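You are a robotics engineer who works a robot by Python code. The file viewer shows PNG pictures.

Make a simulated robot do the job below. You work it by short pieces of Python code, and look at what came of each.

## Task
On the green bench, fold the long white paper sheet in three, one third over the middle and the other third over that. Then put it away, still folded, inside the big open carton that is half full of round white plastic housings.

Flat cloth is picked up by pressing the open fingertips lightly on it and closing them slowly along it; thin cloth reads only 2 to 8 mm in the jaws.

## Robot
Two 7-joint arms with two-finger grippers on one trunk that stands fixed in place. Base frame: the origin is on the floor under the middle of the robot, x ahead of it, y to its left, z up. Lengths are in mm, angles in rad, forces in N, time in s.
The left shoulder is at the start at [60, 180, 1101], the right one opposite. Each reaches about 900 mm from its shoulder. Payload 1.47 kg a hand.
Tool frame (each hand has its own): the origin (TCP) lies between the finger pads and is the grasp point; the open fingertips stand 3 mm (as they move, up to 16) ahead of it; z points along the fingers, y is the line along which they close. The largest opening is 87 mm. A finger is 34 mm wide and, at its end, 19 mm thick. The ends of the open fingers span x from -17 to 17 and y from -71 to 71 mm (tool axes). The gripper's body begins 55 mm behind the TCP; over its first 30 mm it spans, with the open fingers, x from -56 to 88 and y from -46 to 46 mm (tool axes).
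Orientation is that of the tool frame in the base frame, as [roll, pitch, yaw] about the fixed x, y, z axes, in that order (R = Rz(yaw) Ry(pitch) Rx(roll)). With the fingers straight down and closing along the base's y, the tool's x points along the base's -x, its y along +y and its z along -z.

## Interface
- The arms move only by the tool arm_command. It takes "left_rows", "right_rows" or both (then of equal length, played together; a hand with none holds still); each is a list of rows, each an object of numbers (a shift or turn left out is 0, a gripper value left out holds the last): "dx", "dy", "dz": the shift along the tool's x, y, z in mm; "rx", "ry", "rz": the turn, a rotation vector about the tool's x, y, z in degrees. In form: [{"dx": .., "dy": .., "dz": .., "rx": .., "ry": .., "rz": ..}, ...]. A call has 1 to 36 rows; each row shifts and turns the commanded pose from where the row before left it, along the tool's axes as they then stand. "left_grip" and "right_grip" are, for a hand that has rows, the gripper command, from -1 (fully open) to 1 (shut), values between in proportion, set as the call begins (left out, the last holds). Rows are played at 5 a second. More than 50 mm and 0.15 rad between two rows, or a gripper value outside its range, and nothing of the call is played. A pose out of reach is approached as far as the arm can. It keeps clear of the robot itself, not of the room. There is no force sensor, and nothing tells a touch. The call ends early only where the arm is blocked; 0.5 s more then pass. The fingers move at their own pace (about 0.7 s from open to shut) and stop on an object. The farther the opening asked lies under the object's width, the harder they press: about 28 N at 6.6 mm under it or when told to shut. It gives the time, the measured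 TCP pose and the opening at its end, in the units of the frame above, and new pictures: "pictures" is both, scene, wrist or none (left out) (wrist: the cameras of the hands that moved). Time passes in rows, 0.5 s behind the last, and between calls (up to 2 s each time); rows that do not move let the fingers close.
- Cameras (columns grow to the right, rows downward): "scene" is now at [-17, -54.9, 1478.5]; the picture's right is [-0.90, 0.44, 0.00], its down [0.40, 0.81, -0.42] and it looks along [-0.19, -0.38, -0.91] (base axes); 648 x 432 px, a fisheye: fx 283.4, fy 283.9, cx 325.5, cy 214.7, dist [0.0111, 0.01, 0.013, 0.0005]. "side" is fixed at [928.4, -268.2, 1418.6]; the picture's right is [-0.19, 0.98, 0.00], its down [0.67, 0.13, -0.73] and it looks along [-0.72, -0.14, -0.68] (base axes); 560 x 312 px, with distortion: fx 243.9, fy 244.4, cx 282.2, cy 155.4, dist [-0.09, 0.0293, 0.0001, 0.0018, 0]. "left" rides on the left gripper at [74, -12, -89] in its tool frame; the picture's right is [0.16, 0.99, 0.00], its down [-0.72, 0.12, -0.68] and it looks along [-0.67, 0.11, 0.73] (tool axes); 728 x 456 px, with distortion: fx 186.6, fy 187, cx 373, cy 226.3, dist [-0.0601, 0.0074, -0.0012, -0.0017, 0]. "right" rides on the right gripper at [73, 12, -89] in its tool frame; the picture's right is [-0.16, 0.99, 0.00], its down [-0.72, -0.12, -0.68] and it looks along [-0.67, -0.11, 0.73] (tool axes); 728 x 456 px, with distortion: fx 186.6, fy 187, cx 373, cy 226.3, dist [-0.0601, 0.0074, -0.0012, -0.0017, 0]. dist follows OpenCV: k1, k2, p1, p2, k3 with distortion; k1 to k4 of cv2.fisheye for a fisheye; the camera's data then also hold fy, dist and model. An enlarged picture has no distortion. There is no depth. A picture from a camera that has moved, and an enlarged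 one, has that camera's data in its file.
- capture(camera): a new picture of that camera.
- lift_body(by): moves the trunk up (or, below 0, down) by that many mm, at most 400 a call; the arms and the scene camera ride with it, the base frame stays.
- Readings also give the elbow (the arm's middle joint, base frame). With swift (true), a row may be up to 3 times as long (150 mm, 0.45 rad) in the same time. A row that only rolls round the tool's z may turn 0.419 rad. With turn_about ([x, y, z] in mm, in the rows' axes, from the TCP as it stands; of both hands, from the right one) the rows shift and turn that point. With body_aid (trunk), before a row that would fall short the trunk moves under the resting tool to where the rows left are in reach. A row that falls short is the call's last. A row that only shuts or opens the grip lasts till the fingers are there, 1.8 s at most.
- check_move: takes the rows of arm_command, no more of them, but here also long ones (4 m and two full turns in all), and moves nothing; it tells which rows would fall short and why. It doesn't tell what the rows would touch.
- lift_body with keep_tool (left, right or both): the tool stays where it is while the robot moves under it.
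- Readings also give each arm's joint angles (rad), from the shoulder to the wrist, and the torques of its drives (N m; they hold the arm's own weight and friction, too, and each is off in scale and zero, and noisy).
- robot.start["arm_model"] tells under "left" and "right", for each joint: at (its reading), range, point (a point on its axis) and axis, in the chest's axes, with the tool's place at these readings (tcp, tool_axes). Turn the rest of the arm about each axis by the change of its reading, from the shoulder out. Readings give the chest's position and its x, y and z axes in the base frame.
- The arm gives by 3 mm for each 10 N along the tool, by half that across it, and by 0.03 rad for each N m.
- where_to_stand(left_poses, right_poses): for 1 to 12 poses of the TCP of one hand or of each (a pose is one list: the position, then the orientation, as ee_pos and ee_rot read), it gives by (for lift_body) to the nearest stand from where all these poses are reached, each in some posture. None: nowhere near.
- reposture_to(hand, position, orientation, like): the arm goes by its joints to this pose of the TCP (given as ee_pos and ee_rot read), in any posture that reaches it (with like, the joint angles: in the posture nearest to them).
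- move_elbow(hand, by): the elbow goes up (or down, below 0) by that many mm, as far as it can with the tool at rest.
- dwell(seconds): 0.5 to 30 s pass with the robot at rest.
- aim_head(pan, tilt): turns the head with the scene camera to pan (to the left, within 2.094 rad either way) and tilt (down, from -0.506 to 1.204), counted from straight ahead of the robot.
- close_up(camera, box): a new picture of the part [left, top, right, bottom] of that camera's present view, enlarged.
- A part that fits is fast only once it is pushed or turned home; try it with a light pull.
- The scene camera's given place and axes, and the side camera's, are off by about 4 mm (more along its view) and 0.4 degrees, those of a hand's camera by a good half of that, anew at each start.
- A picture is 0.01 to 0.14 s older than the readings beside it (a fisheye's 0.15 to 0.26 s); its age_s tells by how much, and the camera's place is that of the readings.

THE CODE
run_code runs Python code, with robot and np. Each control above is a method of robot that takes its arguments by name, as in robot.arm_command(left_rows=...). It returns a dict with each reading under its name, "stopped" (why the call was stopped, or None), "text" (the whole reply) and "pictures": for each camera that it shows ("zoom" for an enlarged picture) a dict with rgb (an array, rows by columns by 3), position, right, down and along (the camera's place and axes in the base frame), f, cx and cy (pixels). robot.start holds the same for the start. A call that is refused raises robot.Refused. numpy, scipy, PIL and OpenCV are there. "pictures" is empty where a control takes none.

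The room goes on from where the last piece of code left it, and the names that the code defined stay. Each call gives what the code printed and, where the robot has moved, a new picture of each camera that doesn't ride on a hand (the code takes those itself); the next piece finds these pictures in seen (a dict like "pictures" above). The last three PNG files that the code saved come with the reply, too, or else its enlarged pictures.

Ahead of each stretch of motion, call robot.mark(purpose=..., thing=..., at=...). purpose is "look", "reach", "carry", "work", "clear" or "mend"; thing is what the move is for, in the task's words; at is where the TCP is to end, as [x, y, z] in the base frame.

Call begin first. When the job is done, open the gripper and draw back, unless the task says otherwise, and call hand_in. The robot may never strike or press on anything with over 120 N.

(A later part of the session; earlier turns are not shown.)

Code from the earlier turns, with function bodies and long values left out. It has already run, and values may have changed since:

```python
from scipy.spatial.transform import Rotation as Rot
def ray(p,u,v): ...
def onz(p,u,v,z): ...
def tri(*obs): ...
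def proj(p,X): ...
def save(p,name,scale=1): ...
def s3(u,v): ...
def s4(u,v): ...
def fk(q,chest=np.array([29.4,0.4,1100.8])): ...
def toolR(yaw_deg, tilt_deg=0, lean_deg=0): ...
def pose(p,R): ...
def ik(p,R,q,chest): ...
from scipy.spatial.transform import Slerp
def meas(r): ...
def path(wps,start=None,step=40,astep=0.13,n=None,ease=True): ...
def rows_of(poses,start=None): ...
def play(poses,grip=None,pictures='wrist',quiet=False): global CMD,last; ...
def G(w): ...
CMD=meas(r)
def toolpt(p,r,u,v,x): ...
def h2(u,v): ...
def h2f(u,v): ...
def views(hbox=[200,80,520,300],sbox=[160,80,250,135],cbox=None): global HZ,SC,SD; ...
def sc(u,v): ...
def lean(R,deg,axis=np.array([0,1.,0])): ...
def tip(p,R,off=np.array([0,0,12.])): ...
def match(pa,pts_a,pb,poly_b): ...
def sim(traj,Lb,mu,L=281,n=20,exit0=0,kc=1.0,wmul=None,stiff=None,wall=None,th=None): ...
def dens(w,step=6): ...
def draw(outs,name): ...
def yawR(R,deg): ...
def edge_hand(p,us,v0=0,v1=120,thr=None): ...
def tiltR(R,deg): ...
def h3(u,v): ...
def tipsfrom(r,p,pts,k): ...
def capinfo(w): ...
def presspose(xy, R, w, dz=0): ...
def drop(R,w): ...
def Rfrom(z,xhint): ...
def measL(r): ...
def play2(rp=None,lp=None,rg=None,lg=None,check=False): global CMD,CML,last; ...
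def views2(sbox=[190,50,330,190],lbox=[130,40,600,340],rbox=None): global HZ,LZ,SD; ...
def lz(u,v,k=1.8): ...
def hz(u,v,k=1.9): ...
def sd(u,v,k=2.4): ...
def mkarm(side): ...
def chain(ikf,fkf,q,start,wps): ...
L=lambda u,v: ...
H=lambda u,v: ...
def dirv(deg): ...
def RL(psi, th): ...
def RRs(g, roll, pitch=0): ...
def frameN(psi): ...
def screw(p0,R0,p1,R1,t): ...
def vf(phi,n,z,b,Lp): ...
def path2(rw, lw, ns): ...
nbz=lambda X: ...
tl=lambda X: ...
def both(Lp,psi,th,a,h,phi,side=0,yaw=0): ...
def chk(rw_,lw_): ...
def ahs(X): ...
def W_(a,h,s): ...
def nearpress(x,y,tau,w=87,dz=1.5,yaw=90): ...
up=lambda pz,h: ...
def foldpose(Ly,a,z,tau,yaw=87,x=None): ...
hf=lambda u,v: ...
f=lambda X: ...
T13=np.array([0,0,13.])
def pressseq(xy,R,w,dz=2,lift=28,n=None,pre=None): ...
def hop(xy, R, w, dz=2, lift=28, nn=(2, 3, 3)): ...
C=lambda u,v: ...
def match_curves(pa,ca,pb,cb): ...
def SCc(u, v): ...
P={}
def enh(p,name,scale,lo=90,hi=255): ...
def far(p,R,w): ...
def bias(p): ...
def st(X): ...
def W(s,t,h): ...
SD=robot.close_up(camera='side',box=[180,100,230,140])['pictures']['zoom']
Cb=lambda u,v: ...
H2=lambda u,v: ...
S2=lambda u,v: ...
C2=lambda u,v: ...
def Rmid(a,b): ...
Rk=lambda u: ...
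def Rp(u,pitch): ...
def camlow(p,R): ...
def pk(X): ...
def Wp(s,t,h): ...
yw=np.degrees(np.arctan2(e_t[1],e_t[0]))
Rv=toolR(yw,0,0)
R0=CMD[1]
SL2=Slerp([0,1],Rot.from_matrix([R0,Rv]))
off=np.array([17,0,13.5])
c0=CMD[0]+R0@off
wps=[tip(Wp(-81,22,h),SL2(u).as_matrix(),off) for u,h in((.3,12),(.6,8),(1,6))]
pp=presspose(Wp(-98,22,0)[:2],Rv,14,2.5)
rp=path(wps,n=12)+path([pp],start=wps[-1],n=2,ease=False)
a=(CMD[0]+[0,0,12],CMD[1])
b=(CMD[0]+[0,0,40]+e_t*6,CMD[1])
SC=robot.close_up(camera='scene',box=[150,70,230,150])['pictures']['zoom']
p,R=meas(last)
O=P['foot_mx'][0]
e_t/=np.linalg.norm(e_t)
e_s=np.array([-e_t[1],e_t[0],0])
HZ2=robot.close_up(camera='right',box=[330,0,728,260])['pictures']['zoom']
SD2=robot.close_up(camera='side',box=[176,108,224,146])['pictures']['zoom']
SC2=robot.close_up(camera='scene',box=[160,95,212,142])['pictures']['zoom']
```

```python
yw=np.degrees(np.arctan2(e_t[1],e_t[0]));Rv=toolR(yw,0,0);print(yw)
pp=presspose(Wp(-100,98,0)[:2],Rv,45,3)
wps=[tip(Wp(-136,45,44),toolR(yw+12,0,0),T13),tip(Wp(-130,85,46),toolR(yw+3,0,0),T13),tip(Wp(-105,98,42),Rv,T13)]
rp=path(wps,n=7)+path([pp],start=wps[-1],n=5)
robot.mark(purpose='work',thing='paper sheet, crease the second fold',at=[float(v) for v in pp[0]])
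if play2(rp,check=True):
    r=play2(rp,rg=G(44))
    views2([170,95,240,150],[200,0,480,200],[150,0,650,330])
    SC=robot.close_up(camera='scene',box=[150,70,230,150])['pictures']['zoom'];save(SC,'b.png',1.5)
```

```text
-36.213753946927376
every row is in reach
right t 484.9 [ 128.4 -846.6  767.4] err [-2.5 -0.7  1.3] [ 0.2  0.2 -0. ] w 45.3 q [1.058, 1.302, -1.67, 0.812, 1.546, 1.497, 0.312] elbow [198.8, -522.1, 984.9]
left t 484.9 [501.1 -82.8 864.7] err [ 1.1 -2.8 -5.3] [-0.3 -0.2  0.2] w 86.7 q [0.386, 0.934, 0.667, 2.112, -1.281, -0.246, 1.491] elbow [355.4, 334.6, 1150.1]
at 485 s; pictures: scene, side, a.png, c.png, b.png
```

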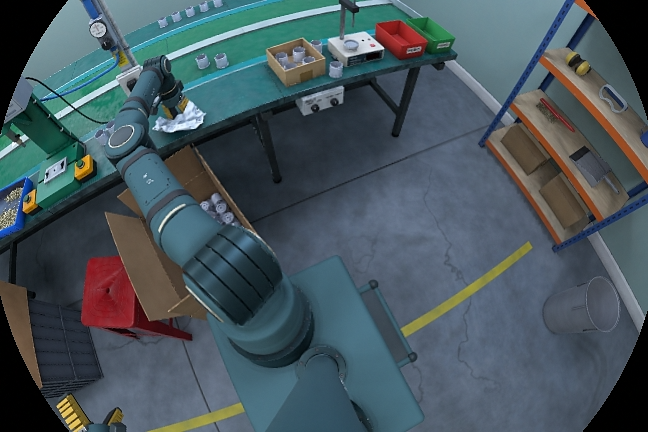

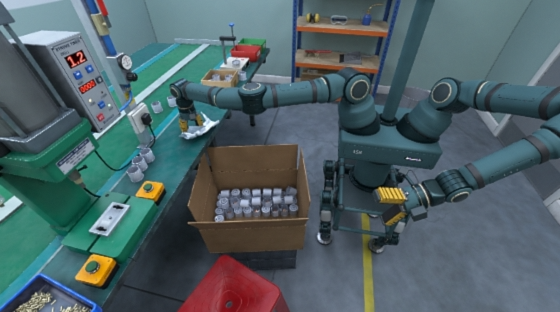

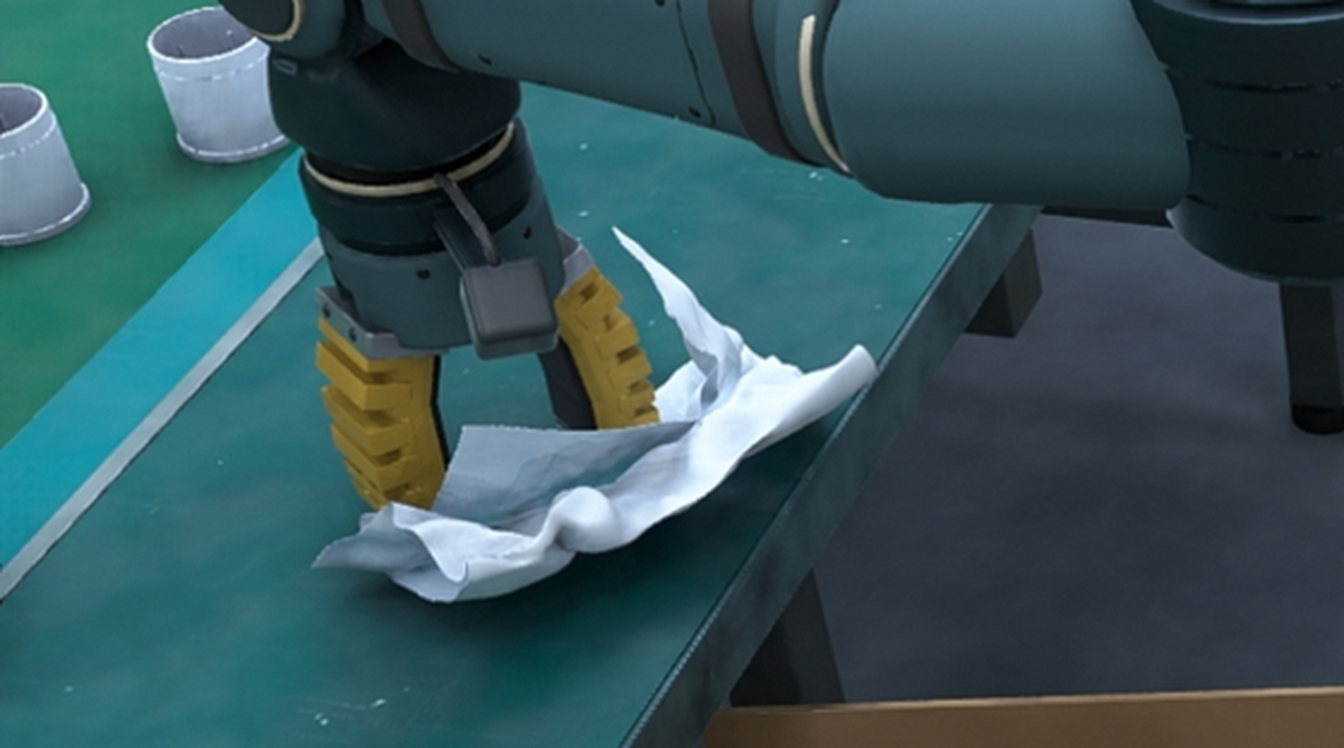

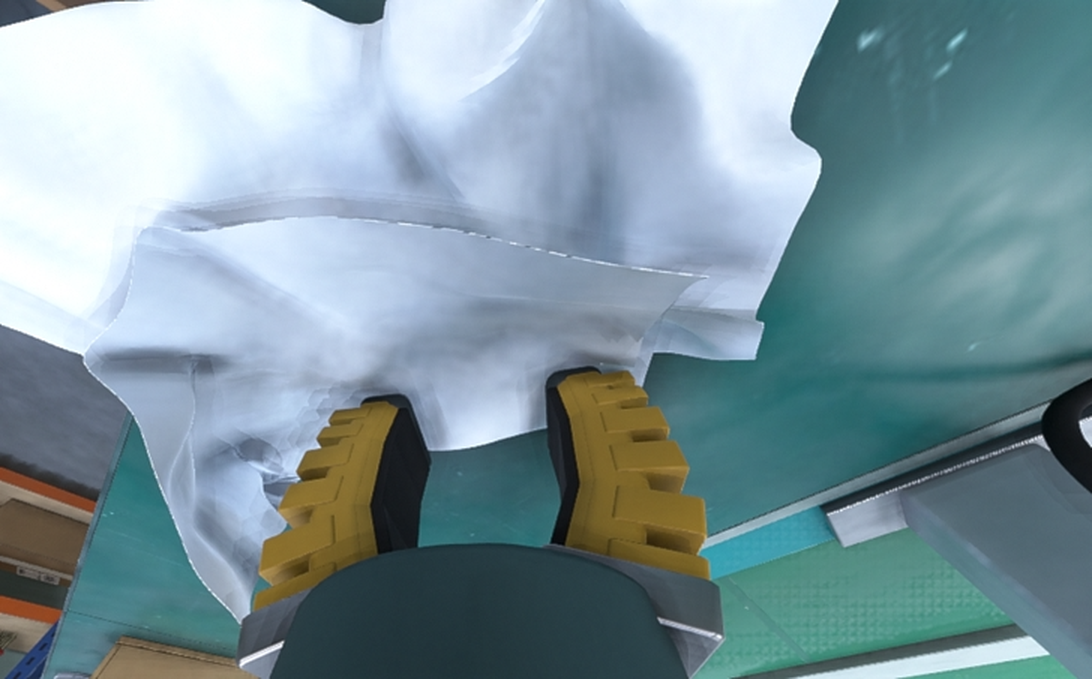

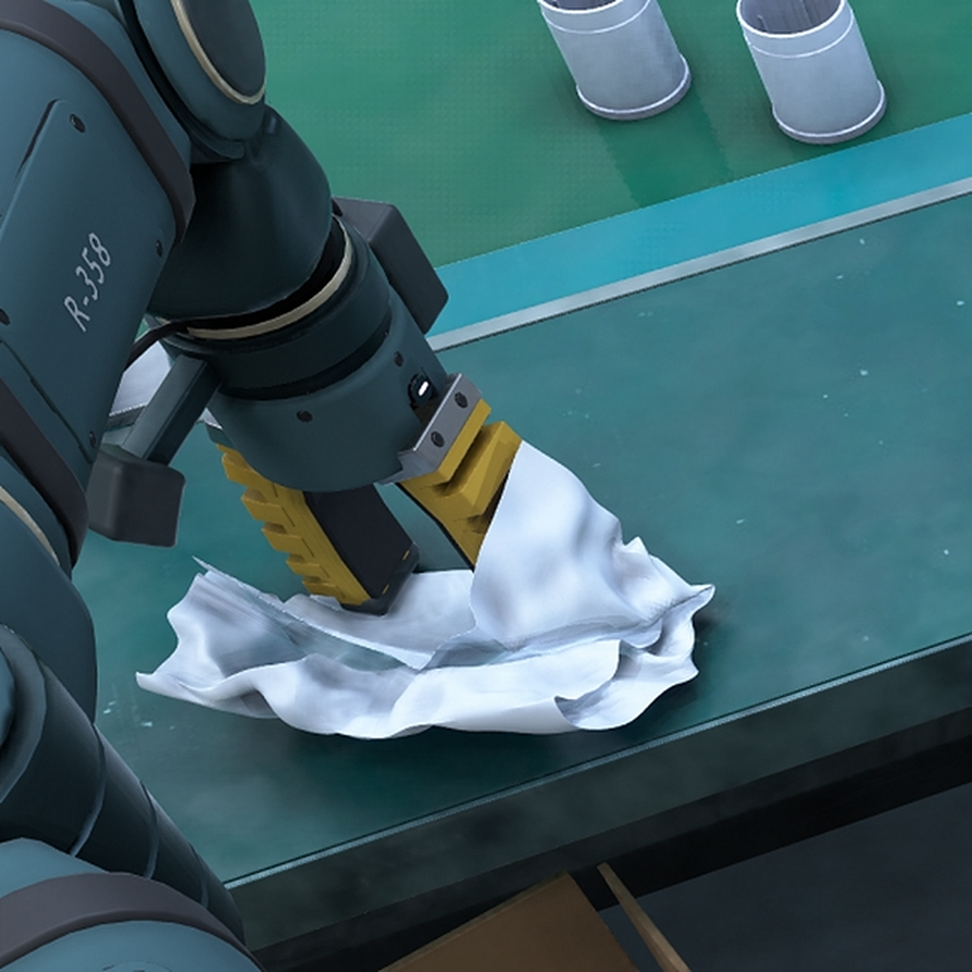

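```python
wps=[tip(Wp(-102,97,30),Rv,T13),tip(Wp(-92,90,58),Rv,T13),tip(Wp(-70,84,62),Rv,T13)]
robot.mark(purpose='work',thing='paper sheet, smooth the flap',at=[float(v) for v in wps[-1][0]])
rp=path(wps,n=6)
r=play2(rp[:2]);r=play2(rp[2:],rg=G(30))
views2([170,95,240,150],[200,0,480,200],[150,0,650,330])
SC=robot.close_up(camera='scene',box=[150,70,230,150])['pictures']['zoom'];save(SC,'b.png',1.5)
```

```text
right t 485.9 [ 128.  -848.9  789.6] err [-0.9 -2.  -0.9] [0.5 0.2 0. ] w 45.3 q [1.056, 1.265, -1.672, 0.81, 1.52, 1.525, 0.311] elbow [199.0, -521.4, 995.9]
left t 485.9 [501.2 -83.2 864.6] err [ 1.2 -3.2 -5.4] [-0.3 -0.2  0.2] w 86.7 q [0.387, 0.934, 0.667, 2.112, -1.281, -0.246, 1.491] elbow [355.4, 334.6, 1150.1]
right t 487.3 [ 135.1 -813.4  825.9] err [-2.2  0.   0.4] [ 0.3  0.2 -0. ] w 32.1 q [0.894, 1.223, -1.726, 1.073, 1.477, 1.555, 0.192] elbow [243.4, -496.1, 1023.5]
left t 487.3 [501.2 -83.1 864.6] err [ 1.2 -3.1 -5.4] [-0.3 -0.2  0.2] w 86.7 q [0.389, 0.93, 0.674, 2.114, -1.285, -0.241, 1.499] elbow [356.3, 336.1, 1148.3]
at 487 s; pictures: scene, side, a.png, c.png, b.png
```

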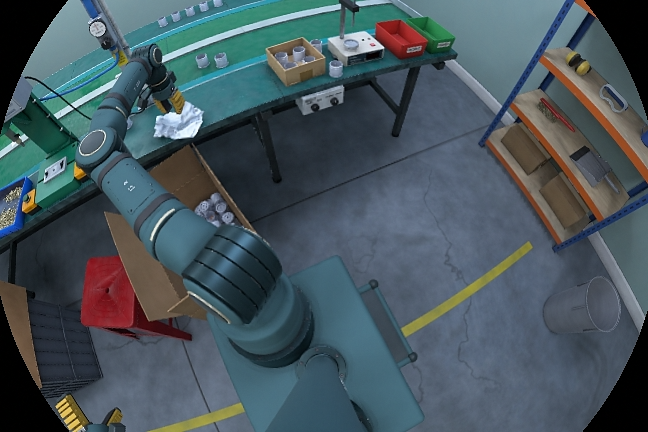

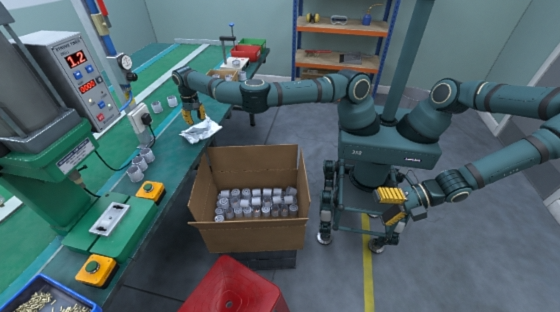

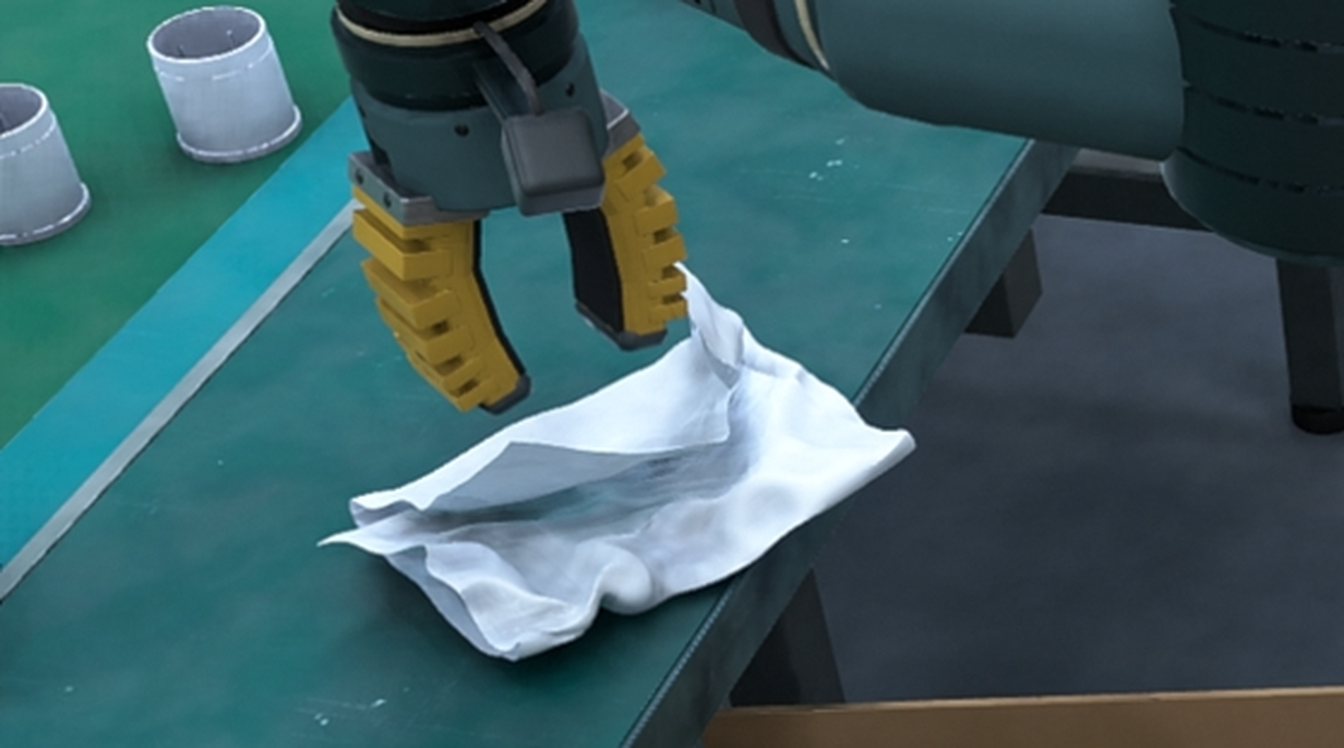

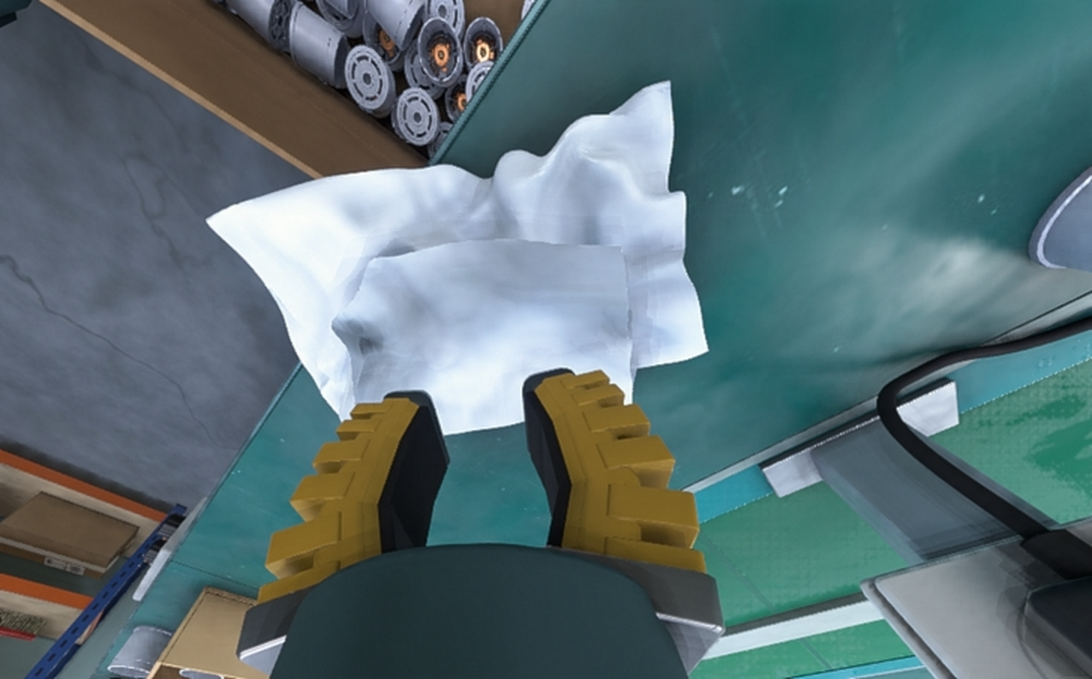

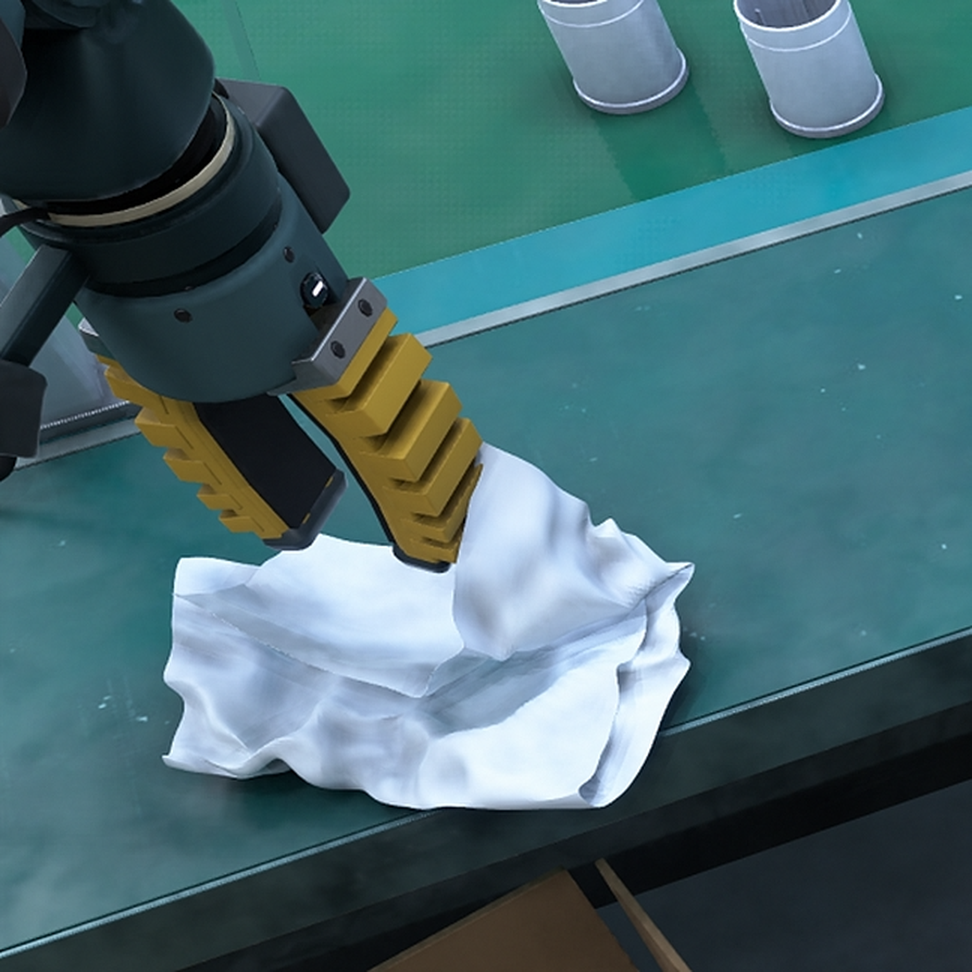

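```python
SCb=bias(SC);p,R=meas(last)
for nm,obs in dict(foot_px=(sd(513,658),Cb(163,760),H(669,82)),foot_mx=(sd(913,443),Cb(603,806),H(206,220)),NB=(sd(317,544),Cb(180,557),H(707,350)),A2=(sd(511,442),Cb(174,595),H(622,248)),K1=(sd(727,440),Cb(428,696),H(372,258)),K2=(Cb(463,648),H(333,323))).items():
    P[nm]=tri(*obs);print(nm,P[nm])
O=P['foot_mx'][0];e_t=P['foot_px'][0]-O;e_t[2]=0;e_t/=np.linalg.norm(e_t);e_s=np.array([-e_t[1],e_t[0],0]);print(e_s,e_t)
for nm in('foot_px','NB','A2','K1','K2'):print(nm,pk(P[nm][0]))
print('tips',pk(p+R@T13))
print('hm',pk(onz(*Cb(694,563),768)),'kink',pk(onz(*sd(350,503),768)))
for z in(815,825,835):print('A1?',pk(onz(*Cb(482,442),z)),proj(SD,[onz(*Cb(482,442),z)])*2.4)
SD2=robot.close_up(camera='side',box=[192,106,222,128])['pictures']['zoom'];save(SD2,'a.png',2.4)
SC2=robot.close_up(camera='scene',box=[180,100,210,130])['pictures']['zoom'];save(SC2,'b.png',1.5)
HZ2=robot.close_up(camera='right',box=[230,120,380,300])['pictures']['zoom'];save(HZ2,'c.png',1.5)
```

```text
foot_px (array([ 234.9, -788.2,  770.2]), [3.5, 3.6, 1.2])
foot_mx (array([ 105.7, -704.2,  770.9]), [1.7, 1.5, 0.6])
NB (array([ 208.2, -865.2,  783.8]), [3.6, 2.9, 1.3])
A2 (array([ 197.3, -793.2,  825. ]), [3.4, 1.9, 1.8])
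K1 (array([ 142.7, -752.5,  791.9]), [2.9, 2.7, 0.9])
K2 (array([ 123.9, -755. ,  806.2]), [0.1, 0.1])
[0.54507958 0.83838431 0.        ] [ 0.83838431 -0.54507958  0.        ]
foot_px (0, 154, 20)
NB (-79, 174, 33)
A2 (-25, 125, 74)
K1 (-20, 57, 41)
K2 (-33, 43, 56)
tips (-75, 84, 62)
hm (-117, 9, 18) kink (-108, 149, 18)
A1? (-117, 63, 64) [[529.61791429 268.79738251]]
A1? (-106, 54, 74) [[564.08869108 244.60630433]]
A1? (-95, 44, 84) [[599.02863842 220.08596924]]
at 487 s; pictures: a.png, b.png, c.png
```

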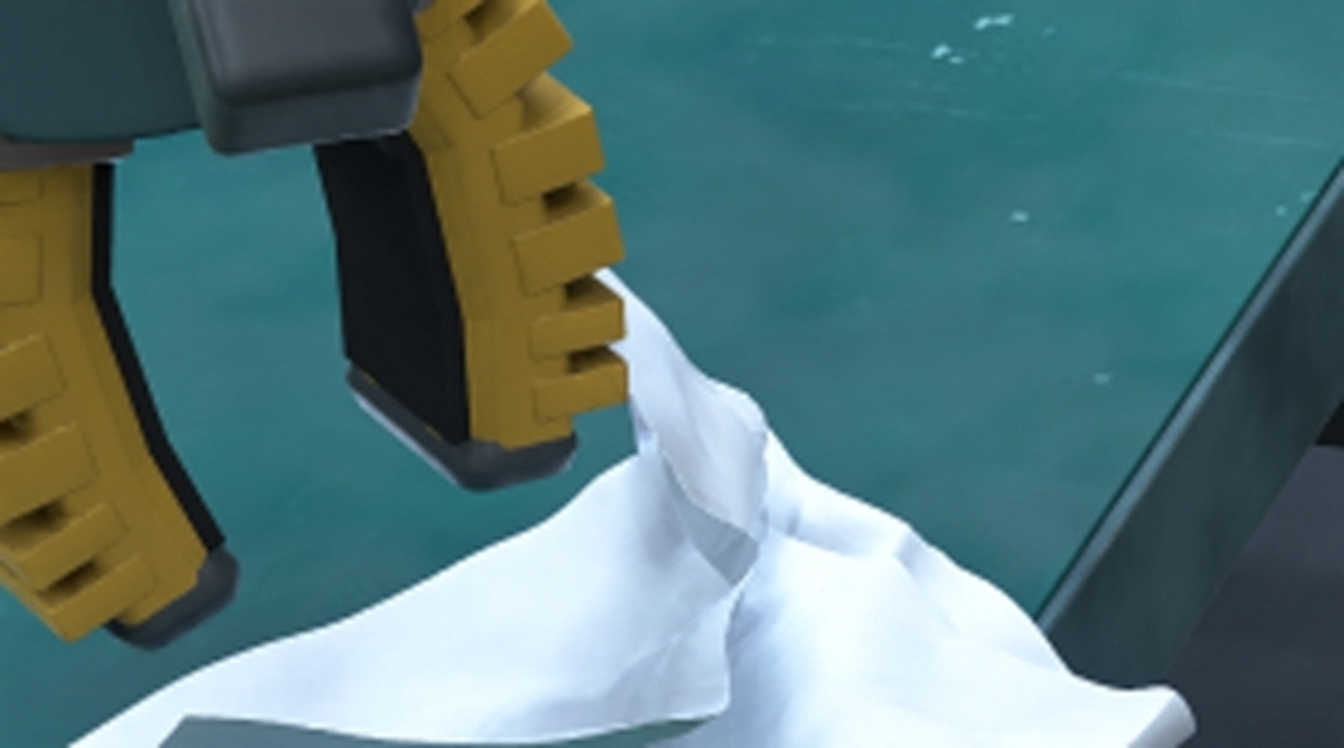

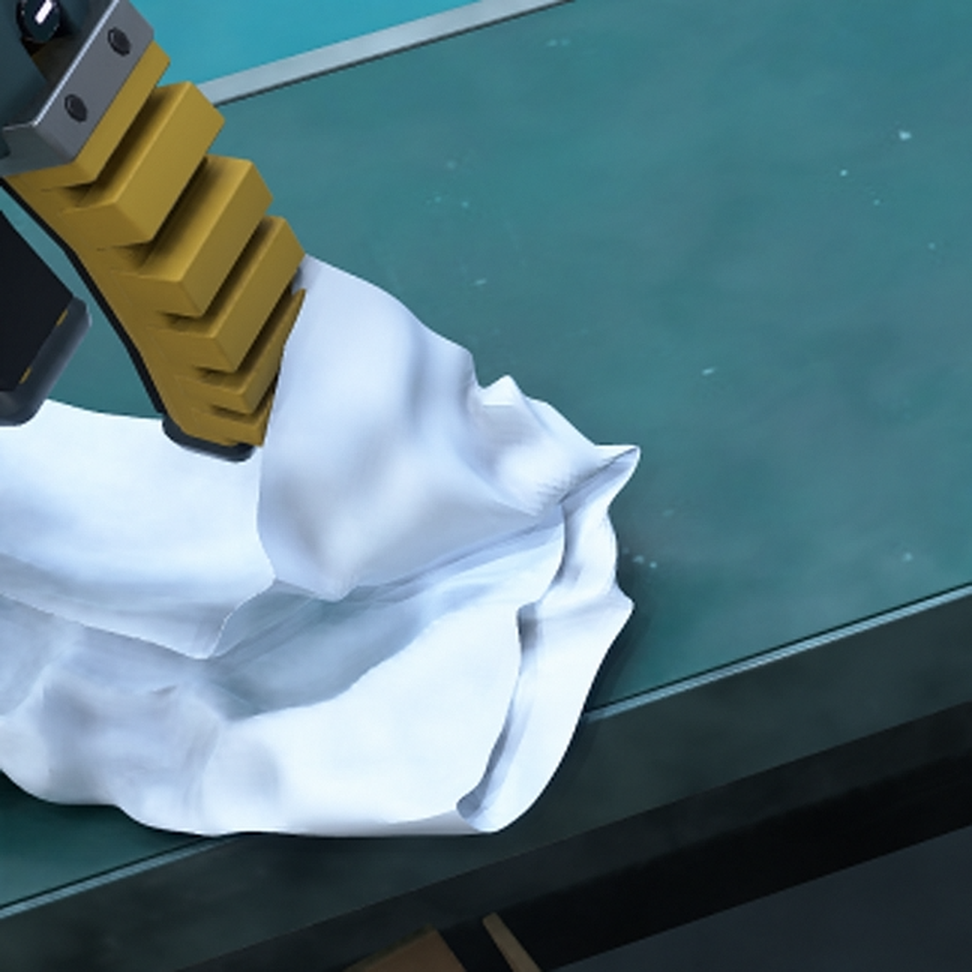

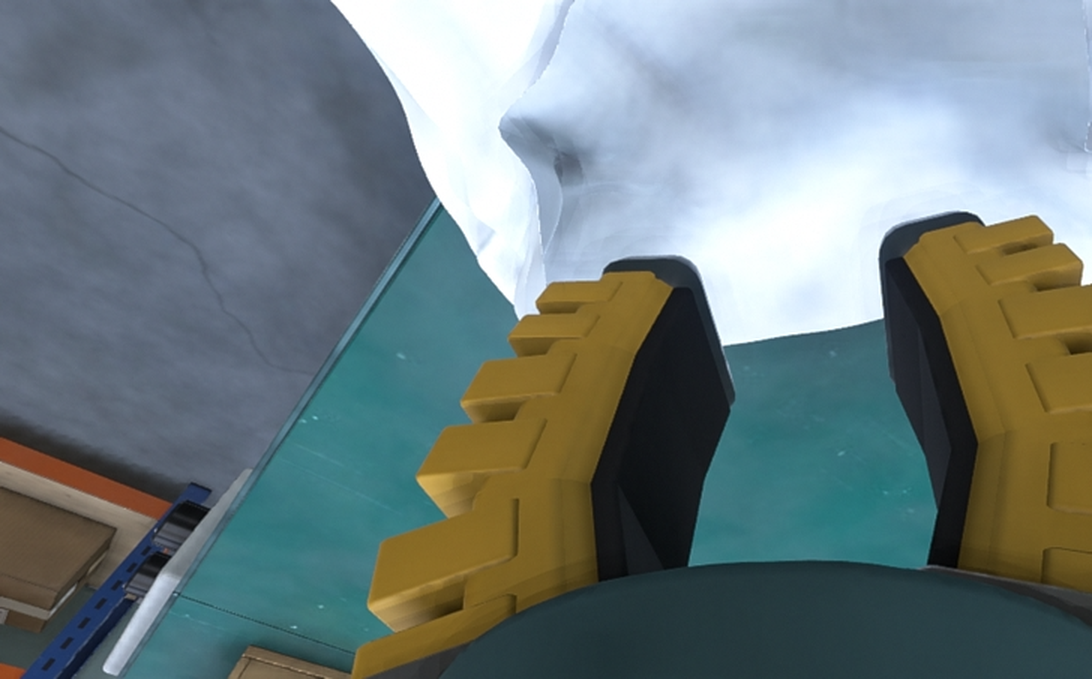

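```python
yw=np.degrees(np.arctan2(e_t[1],e_t[0]));print(yw)
def anchor(w,lean,s,t,h):
    R=toolR(yw,0,lean);yi,yo,zi,zo=capinfo(w)
    p=Wp(s,t,0)-R@np.array([0,(yi+yo)/2,(zi+zo)/2]);p[2]=750.5+drop(R,w)+h
    return p,R
def fingers(p,R,w):
    yi,yo,zi,zo=capinfo(w);return [pk(p+R@[0,sg*y,z]) for sg,y,z in((-1,yo,zo),(-1,yi,zi),(1,yi,zi),(1,yo,zo))]
print(fingers(*CMD,32))
wps=[anchor(32,-8,-70,117,58),anchor(32,-20,-63,116,30),anchor(32,-22,-61,120,1.5)]
for w_ in wps: print(fingers(*w_,32))
robot.mark(purpose='work',thing='paper sheet, smooth the flap',at=[float(v) for v in wps[-1][0]])
rp=path(wps,n=8)
if play2(rp,check=True):
    r=play2(rp)
    views2([170,95,240,150],[200,0,480,200],[150,0,650,330])
    SC=robot.close_up(camera='scene',box=[150,70,230,150])['pictures']['zoom'];save(SC,'b.png',1.5)
```

```text
-33.03010213460916
[(-73, 56, 60), (-73, 69, 61), (-75, 103, 61), (-76, 116, 60)]
[(-70, 64, 66), (-70, 77, 65), (-70, 110, 60), (-70, 124, 58)]
[(-63, 65, 51), (-63, 78, 46), (-63, 110, 35), (-63, 122, 30)]
[(-61, 70, 24), (-61, 82, 20), (-61, 114, 7), (-61, 126, 2)]
every row is in reach
right t 489.7 [ 157.1 -812.   779. ] err [-2.1 -0.3  2.2] [-0.   0.1 -0. ] w 30.3 q [1.038, 1.332, -1.747, 0.597, 1.269, 1.696, 0.483] elbow [210.0, -513.2, 974.1]
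left t 489.7 [501.2 -82.9 864.6] err [ 1.2 -2.9 -5.4] [-0.3 -0.2  0.2] w 86.7 q [0.389, 0.93, 0.674, 2.114, -1.285, -0.241, 1.499] elbow [356.3, 336.1, 1148.3]
at 490 s; pictures: scene, side, a.png, c.png, b.png
```

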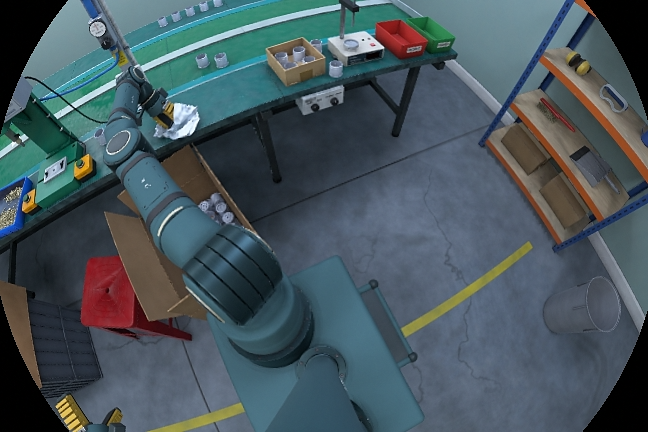

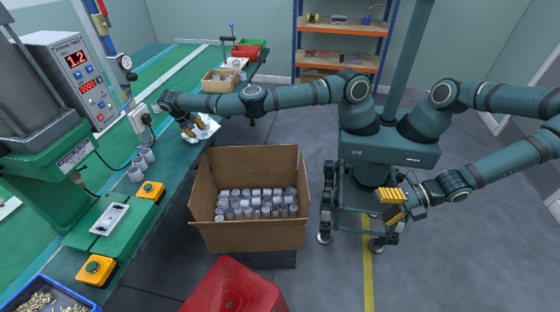

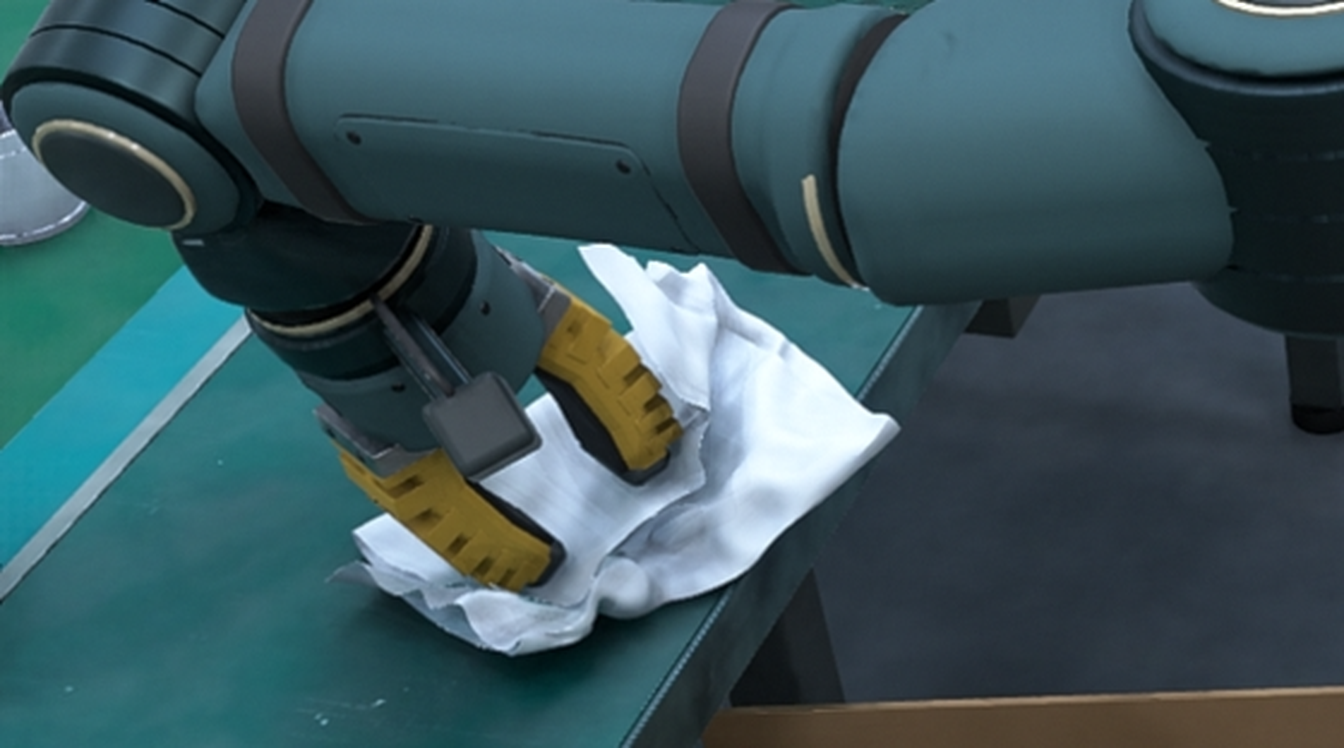

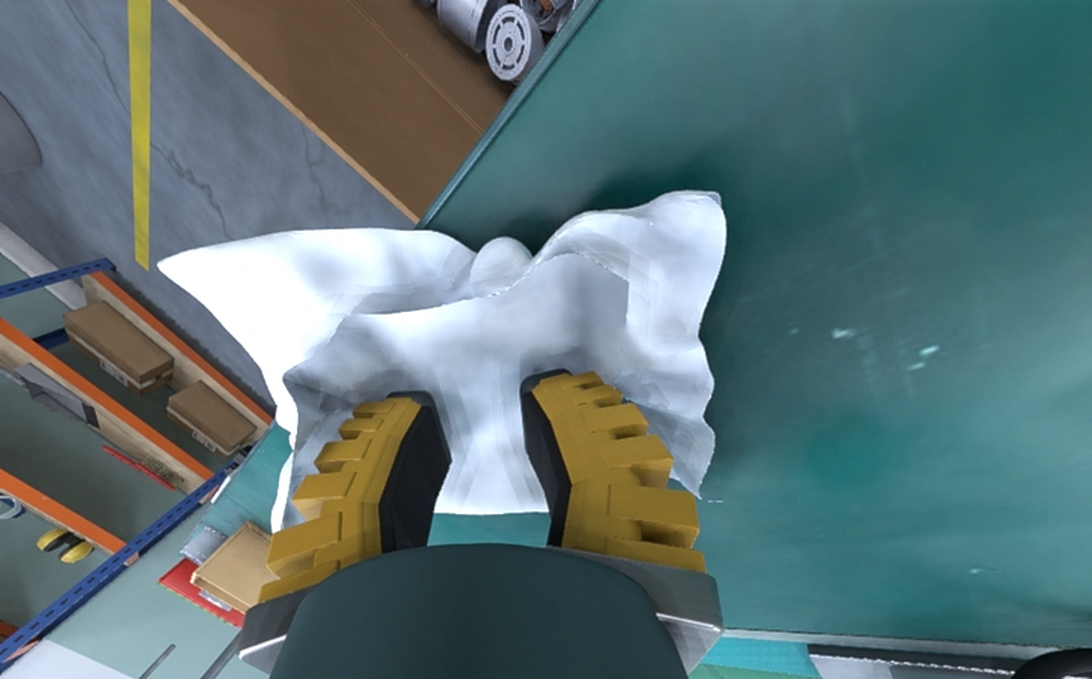

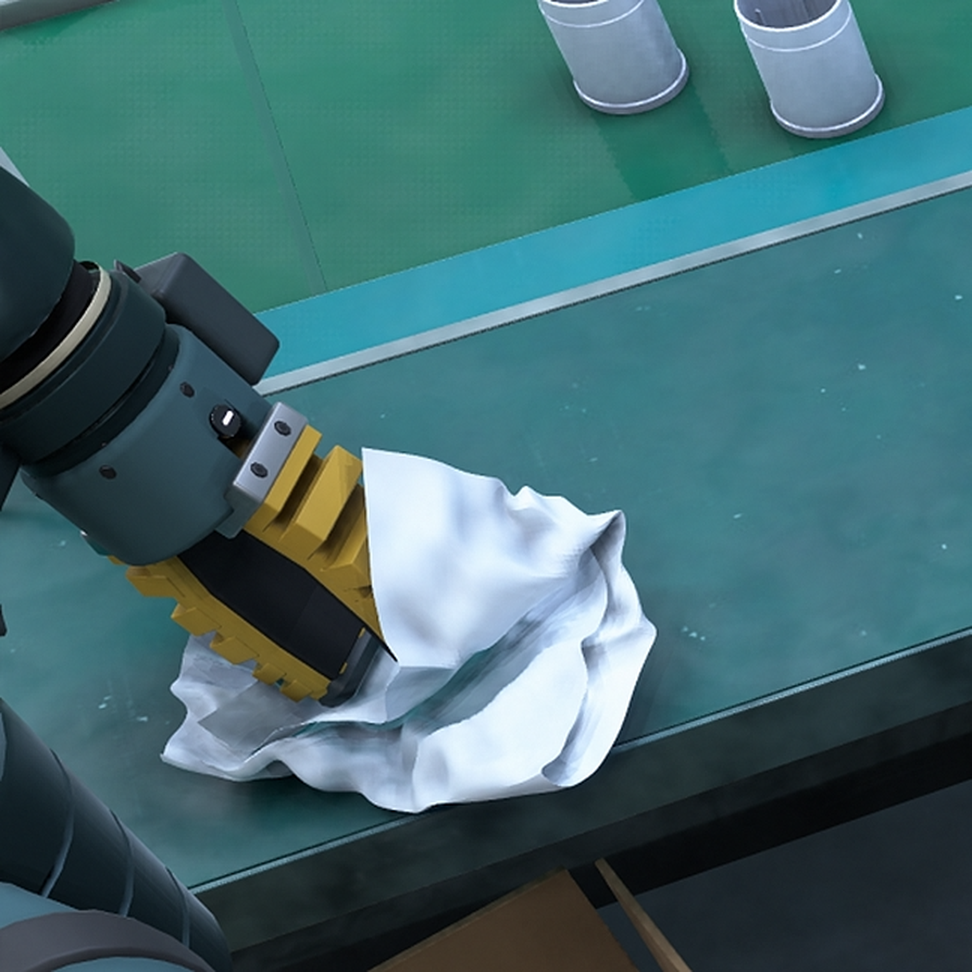

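```python
robot.mark(purpose='work',thing='paper sheet, smooth the flap',at=[float(v) for v in anchor(87,-4,-61,120,2)[0]])
for w_,ln in((47,-13),(65,-8)):
    tg=anchor(w_+1,ln,-61,120,2.2);print(fingers(*tg,w_+1))
    r=play2(path([tg],n=2,ease=False),rg=G(w_))
views2([170,95,240,150],[200,0,480,200],[100,20,600,350])
SC=robot.close_up(camera='scene',box=[150,70,230,150])['pictures']['zoom'];save(SC,'b.png',1.5)
```

```text
[(-61, 47, 21), (-61, 59, 16), (-61, 113, 3), (-61, 127, 2)]
right t 490.6 [ 145.7 -805.1  774.4] err [-1.8 -0.9  0.1] [ 0.2 -0.1  0. ] w 47.9 q [0.929, 1.339, -1.758, 0.913, 1.382, 1.59, 0.288] elbow [244.8, -496.0, 982.1]
left t 490.6 [501.1 -83.  864.7] err [ 1.1 -3.  -5.3] [-0.3 -0.2  0.2] w 86.7 q [0.389, 0.93, 0.674, 2.114, -1.285, -0.241, 1.499] elbow [356.3, 336.1, 1148.3]
[(-61, 20, 21), (-61, 31, 14), (-61, 114, 2), (-61, 126, 6)]
right t 491.4 [ 133.2 -796.1  771. ] err [-1.1 -0.6  2. ] [-0.  -0.4  0. ] w 66.8 q [0.885, 1.328, -1.724, 1.077, 1.435, 1.524, 0.169] elbow [254.0, -490.1, 983.0]
left t 491.4 [501.1 -82.7 864.6] err [ 1.1 -2.7 -5.4] [-0.3 -0.2  0.2] w 86.7 q [0.389, 0.93, 0.674, 2.114, -1.285, -0.241, 1.499] elbow [356.3, 336.1, 1148.3]
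at 491 s; pictures: scene, side, a.png, c.png, b.png
```

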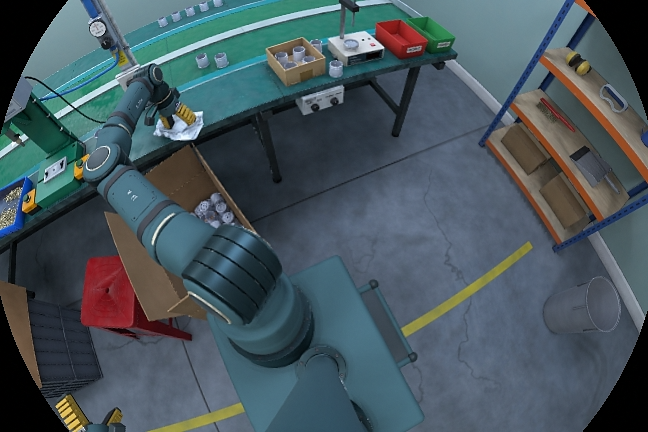

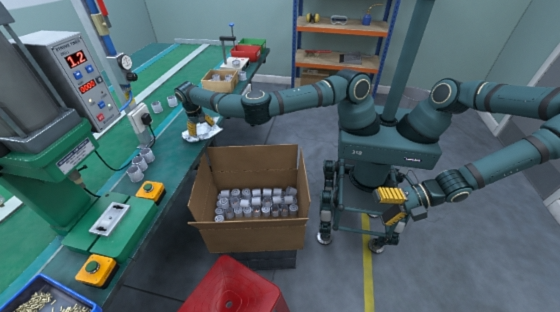

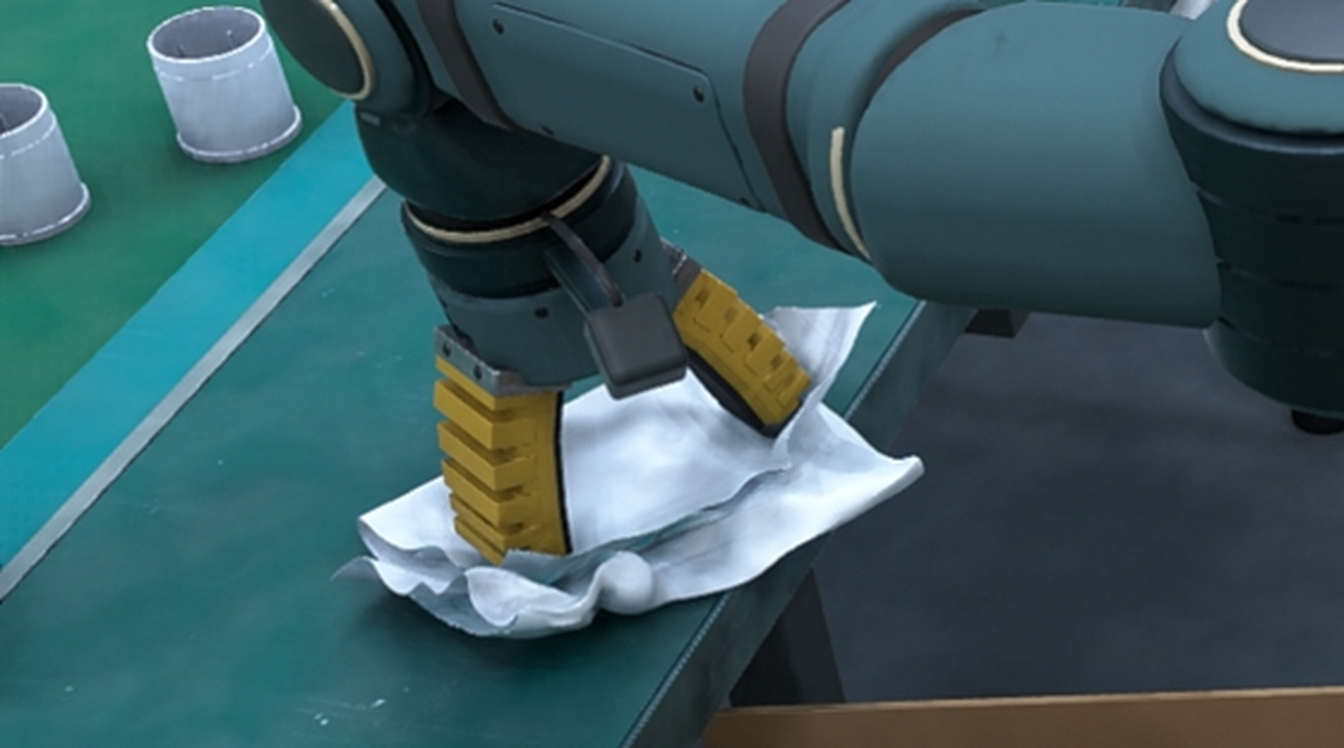

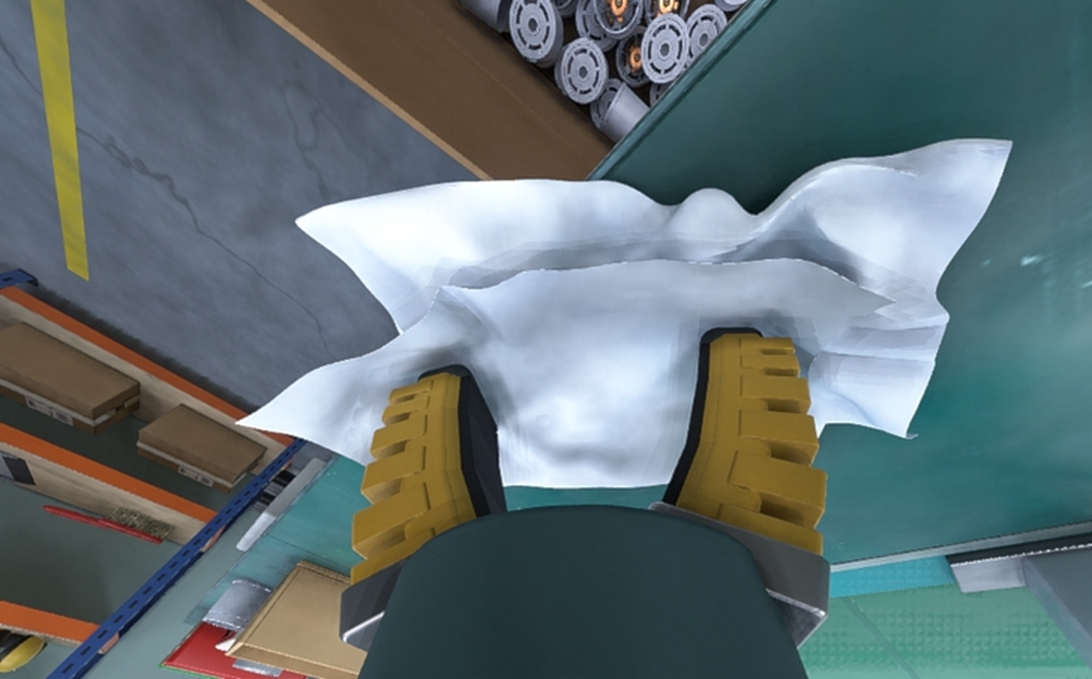

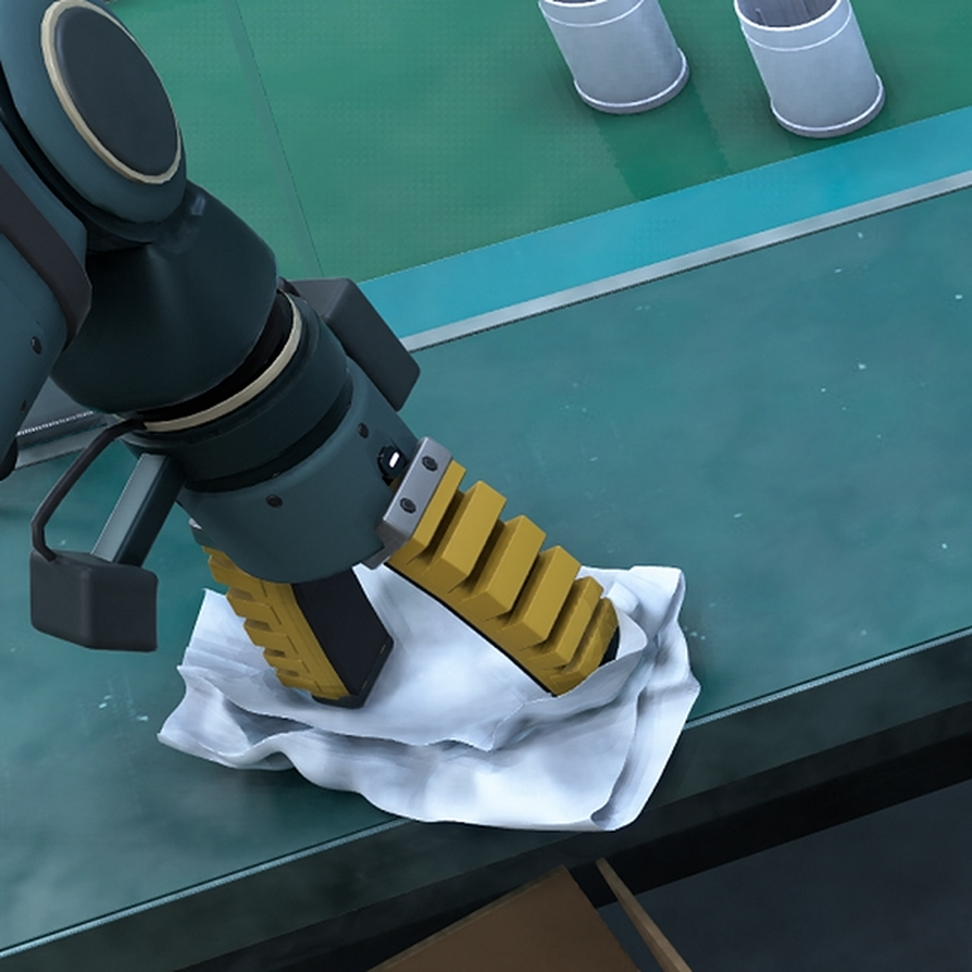

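```python
SCb=bias(SC);p,R=meas(last)
for nm,obs in dict(foot_px=(sd(505,636),Cb(157,737),H(1011,142)),foot_mx=(sd(922,465),Cb(622,828),H(296,220)),A1=(sd(876,302),H(236,423)),A2=(sd(508,550),H(895,302)),K1=(sd(786,470),Cb(490,750),H(438,287)),K2=(Cb(525,703),H(410,335))).items():
    P[nm]=tri(*obs);print(nm,P[nm],pk(P[nm][0]))
print(proj(SCb,[P['A1'][0]])*1.5,'hm',pk(onz(*Cb(682,569),762)),'kink',pk(onz(*sd(358,520),768)))
print(fingers(p,R,67))
```

```text
foot_px (array([ 232.8, -790.8,  777.5]), [4.2, 3.6, 0.8]) (-3, 154, 27)
foot_mx (array([ 104.8, -702.9,  760.8]), [1.4, 1.6, 0.6]) (1, -1, 10)
A1 (array([  71.2, -725.1,  802. ]), [1.4, 1.4]) (-36, -18, 52)
A2 (array([ 209.2, -796.9,  790.5]), [2.6, 2.6]) (-21, 137, 40)
K1 (array([ 132.6, -739.7,  775.2]), [3.5, 2.4, 1.5]) (-15, 42, 25)
K2 (array([ 117.2, -744.8,  784.3]), [2.8, 2.8]) (-28, 32, 34)
[[648.64138385 666.3768305 ]] hm (-120, 17, 12) kink (-97, 151, 18)
[(-62, 18, 23), (-62, 30, 16), (-62, 114, 5), (-62, 127, 8)]
at 491 s; pictures: none, as the robot has not moved
```

```python
tg=anchor(79,-4,-60,120,2.2);tp=anchor(79,0,-60,120,1.5);print(fingers(*tg,79),fingers(*tp,79))
r=play2(path([tg],n=2,ease=False)+path([tp],start=tg,n=2,ease=False),rg=G(78))
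views2([170,95,240,150],[200,0,480,200],[100,20,600,350])
SC=robot.close_up(camera='scene',box=[150,70,230,150])['pictures']['zoom'];save(SC,'b.png',1.5)
```

```text
[(-60, -2, 17), (-60, 9, 10), (-60, 114, 2), (-60, 126, 8)] [(-60, -3, 9), (-60, 9, 2), (-60, 114, 2), (-60, 126, 9)]
right t 492.5 [ 123.  -786.6  761.8] err [-1.6  1.5  3.5] [0.2 0.9 0. ] w 78.4 q [0.846, 1.321, -1.696, 1.237, 1.539, 1.464, 0.037] elbow [264.1, -482.4, 987.0]
left t 492.5 [501.3 -82.4 864.6] err [ 1.3 -2.4 -5.4] [-0.3 -0.2  0.2] w 86.7 q [0.391, 0.929, 0.675, 2.114, -1.286, -0.239, 1.501] elbow [356.3, 336.1, 1148.3]
at 493 s; pictures: scene, side, a.png, c.png, b.png
```

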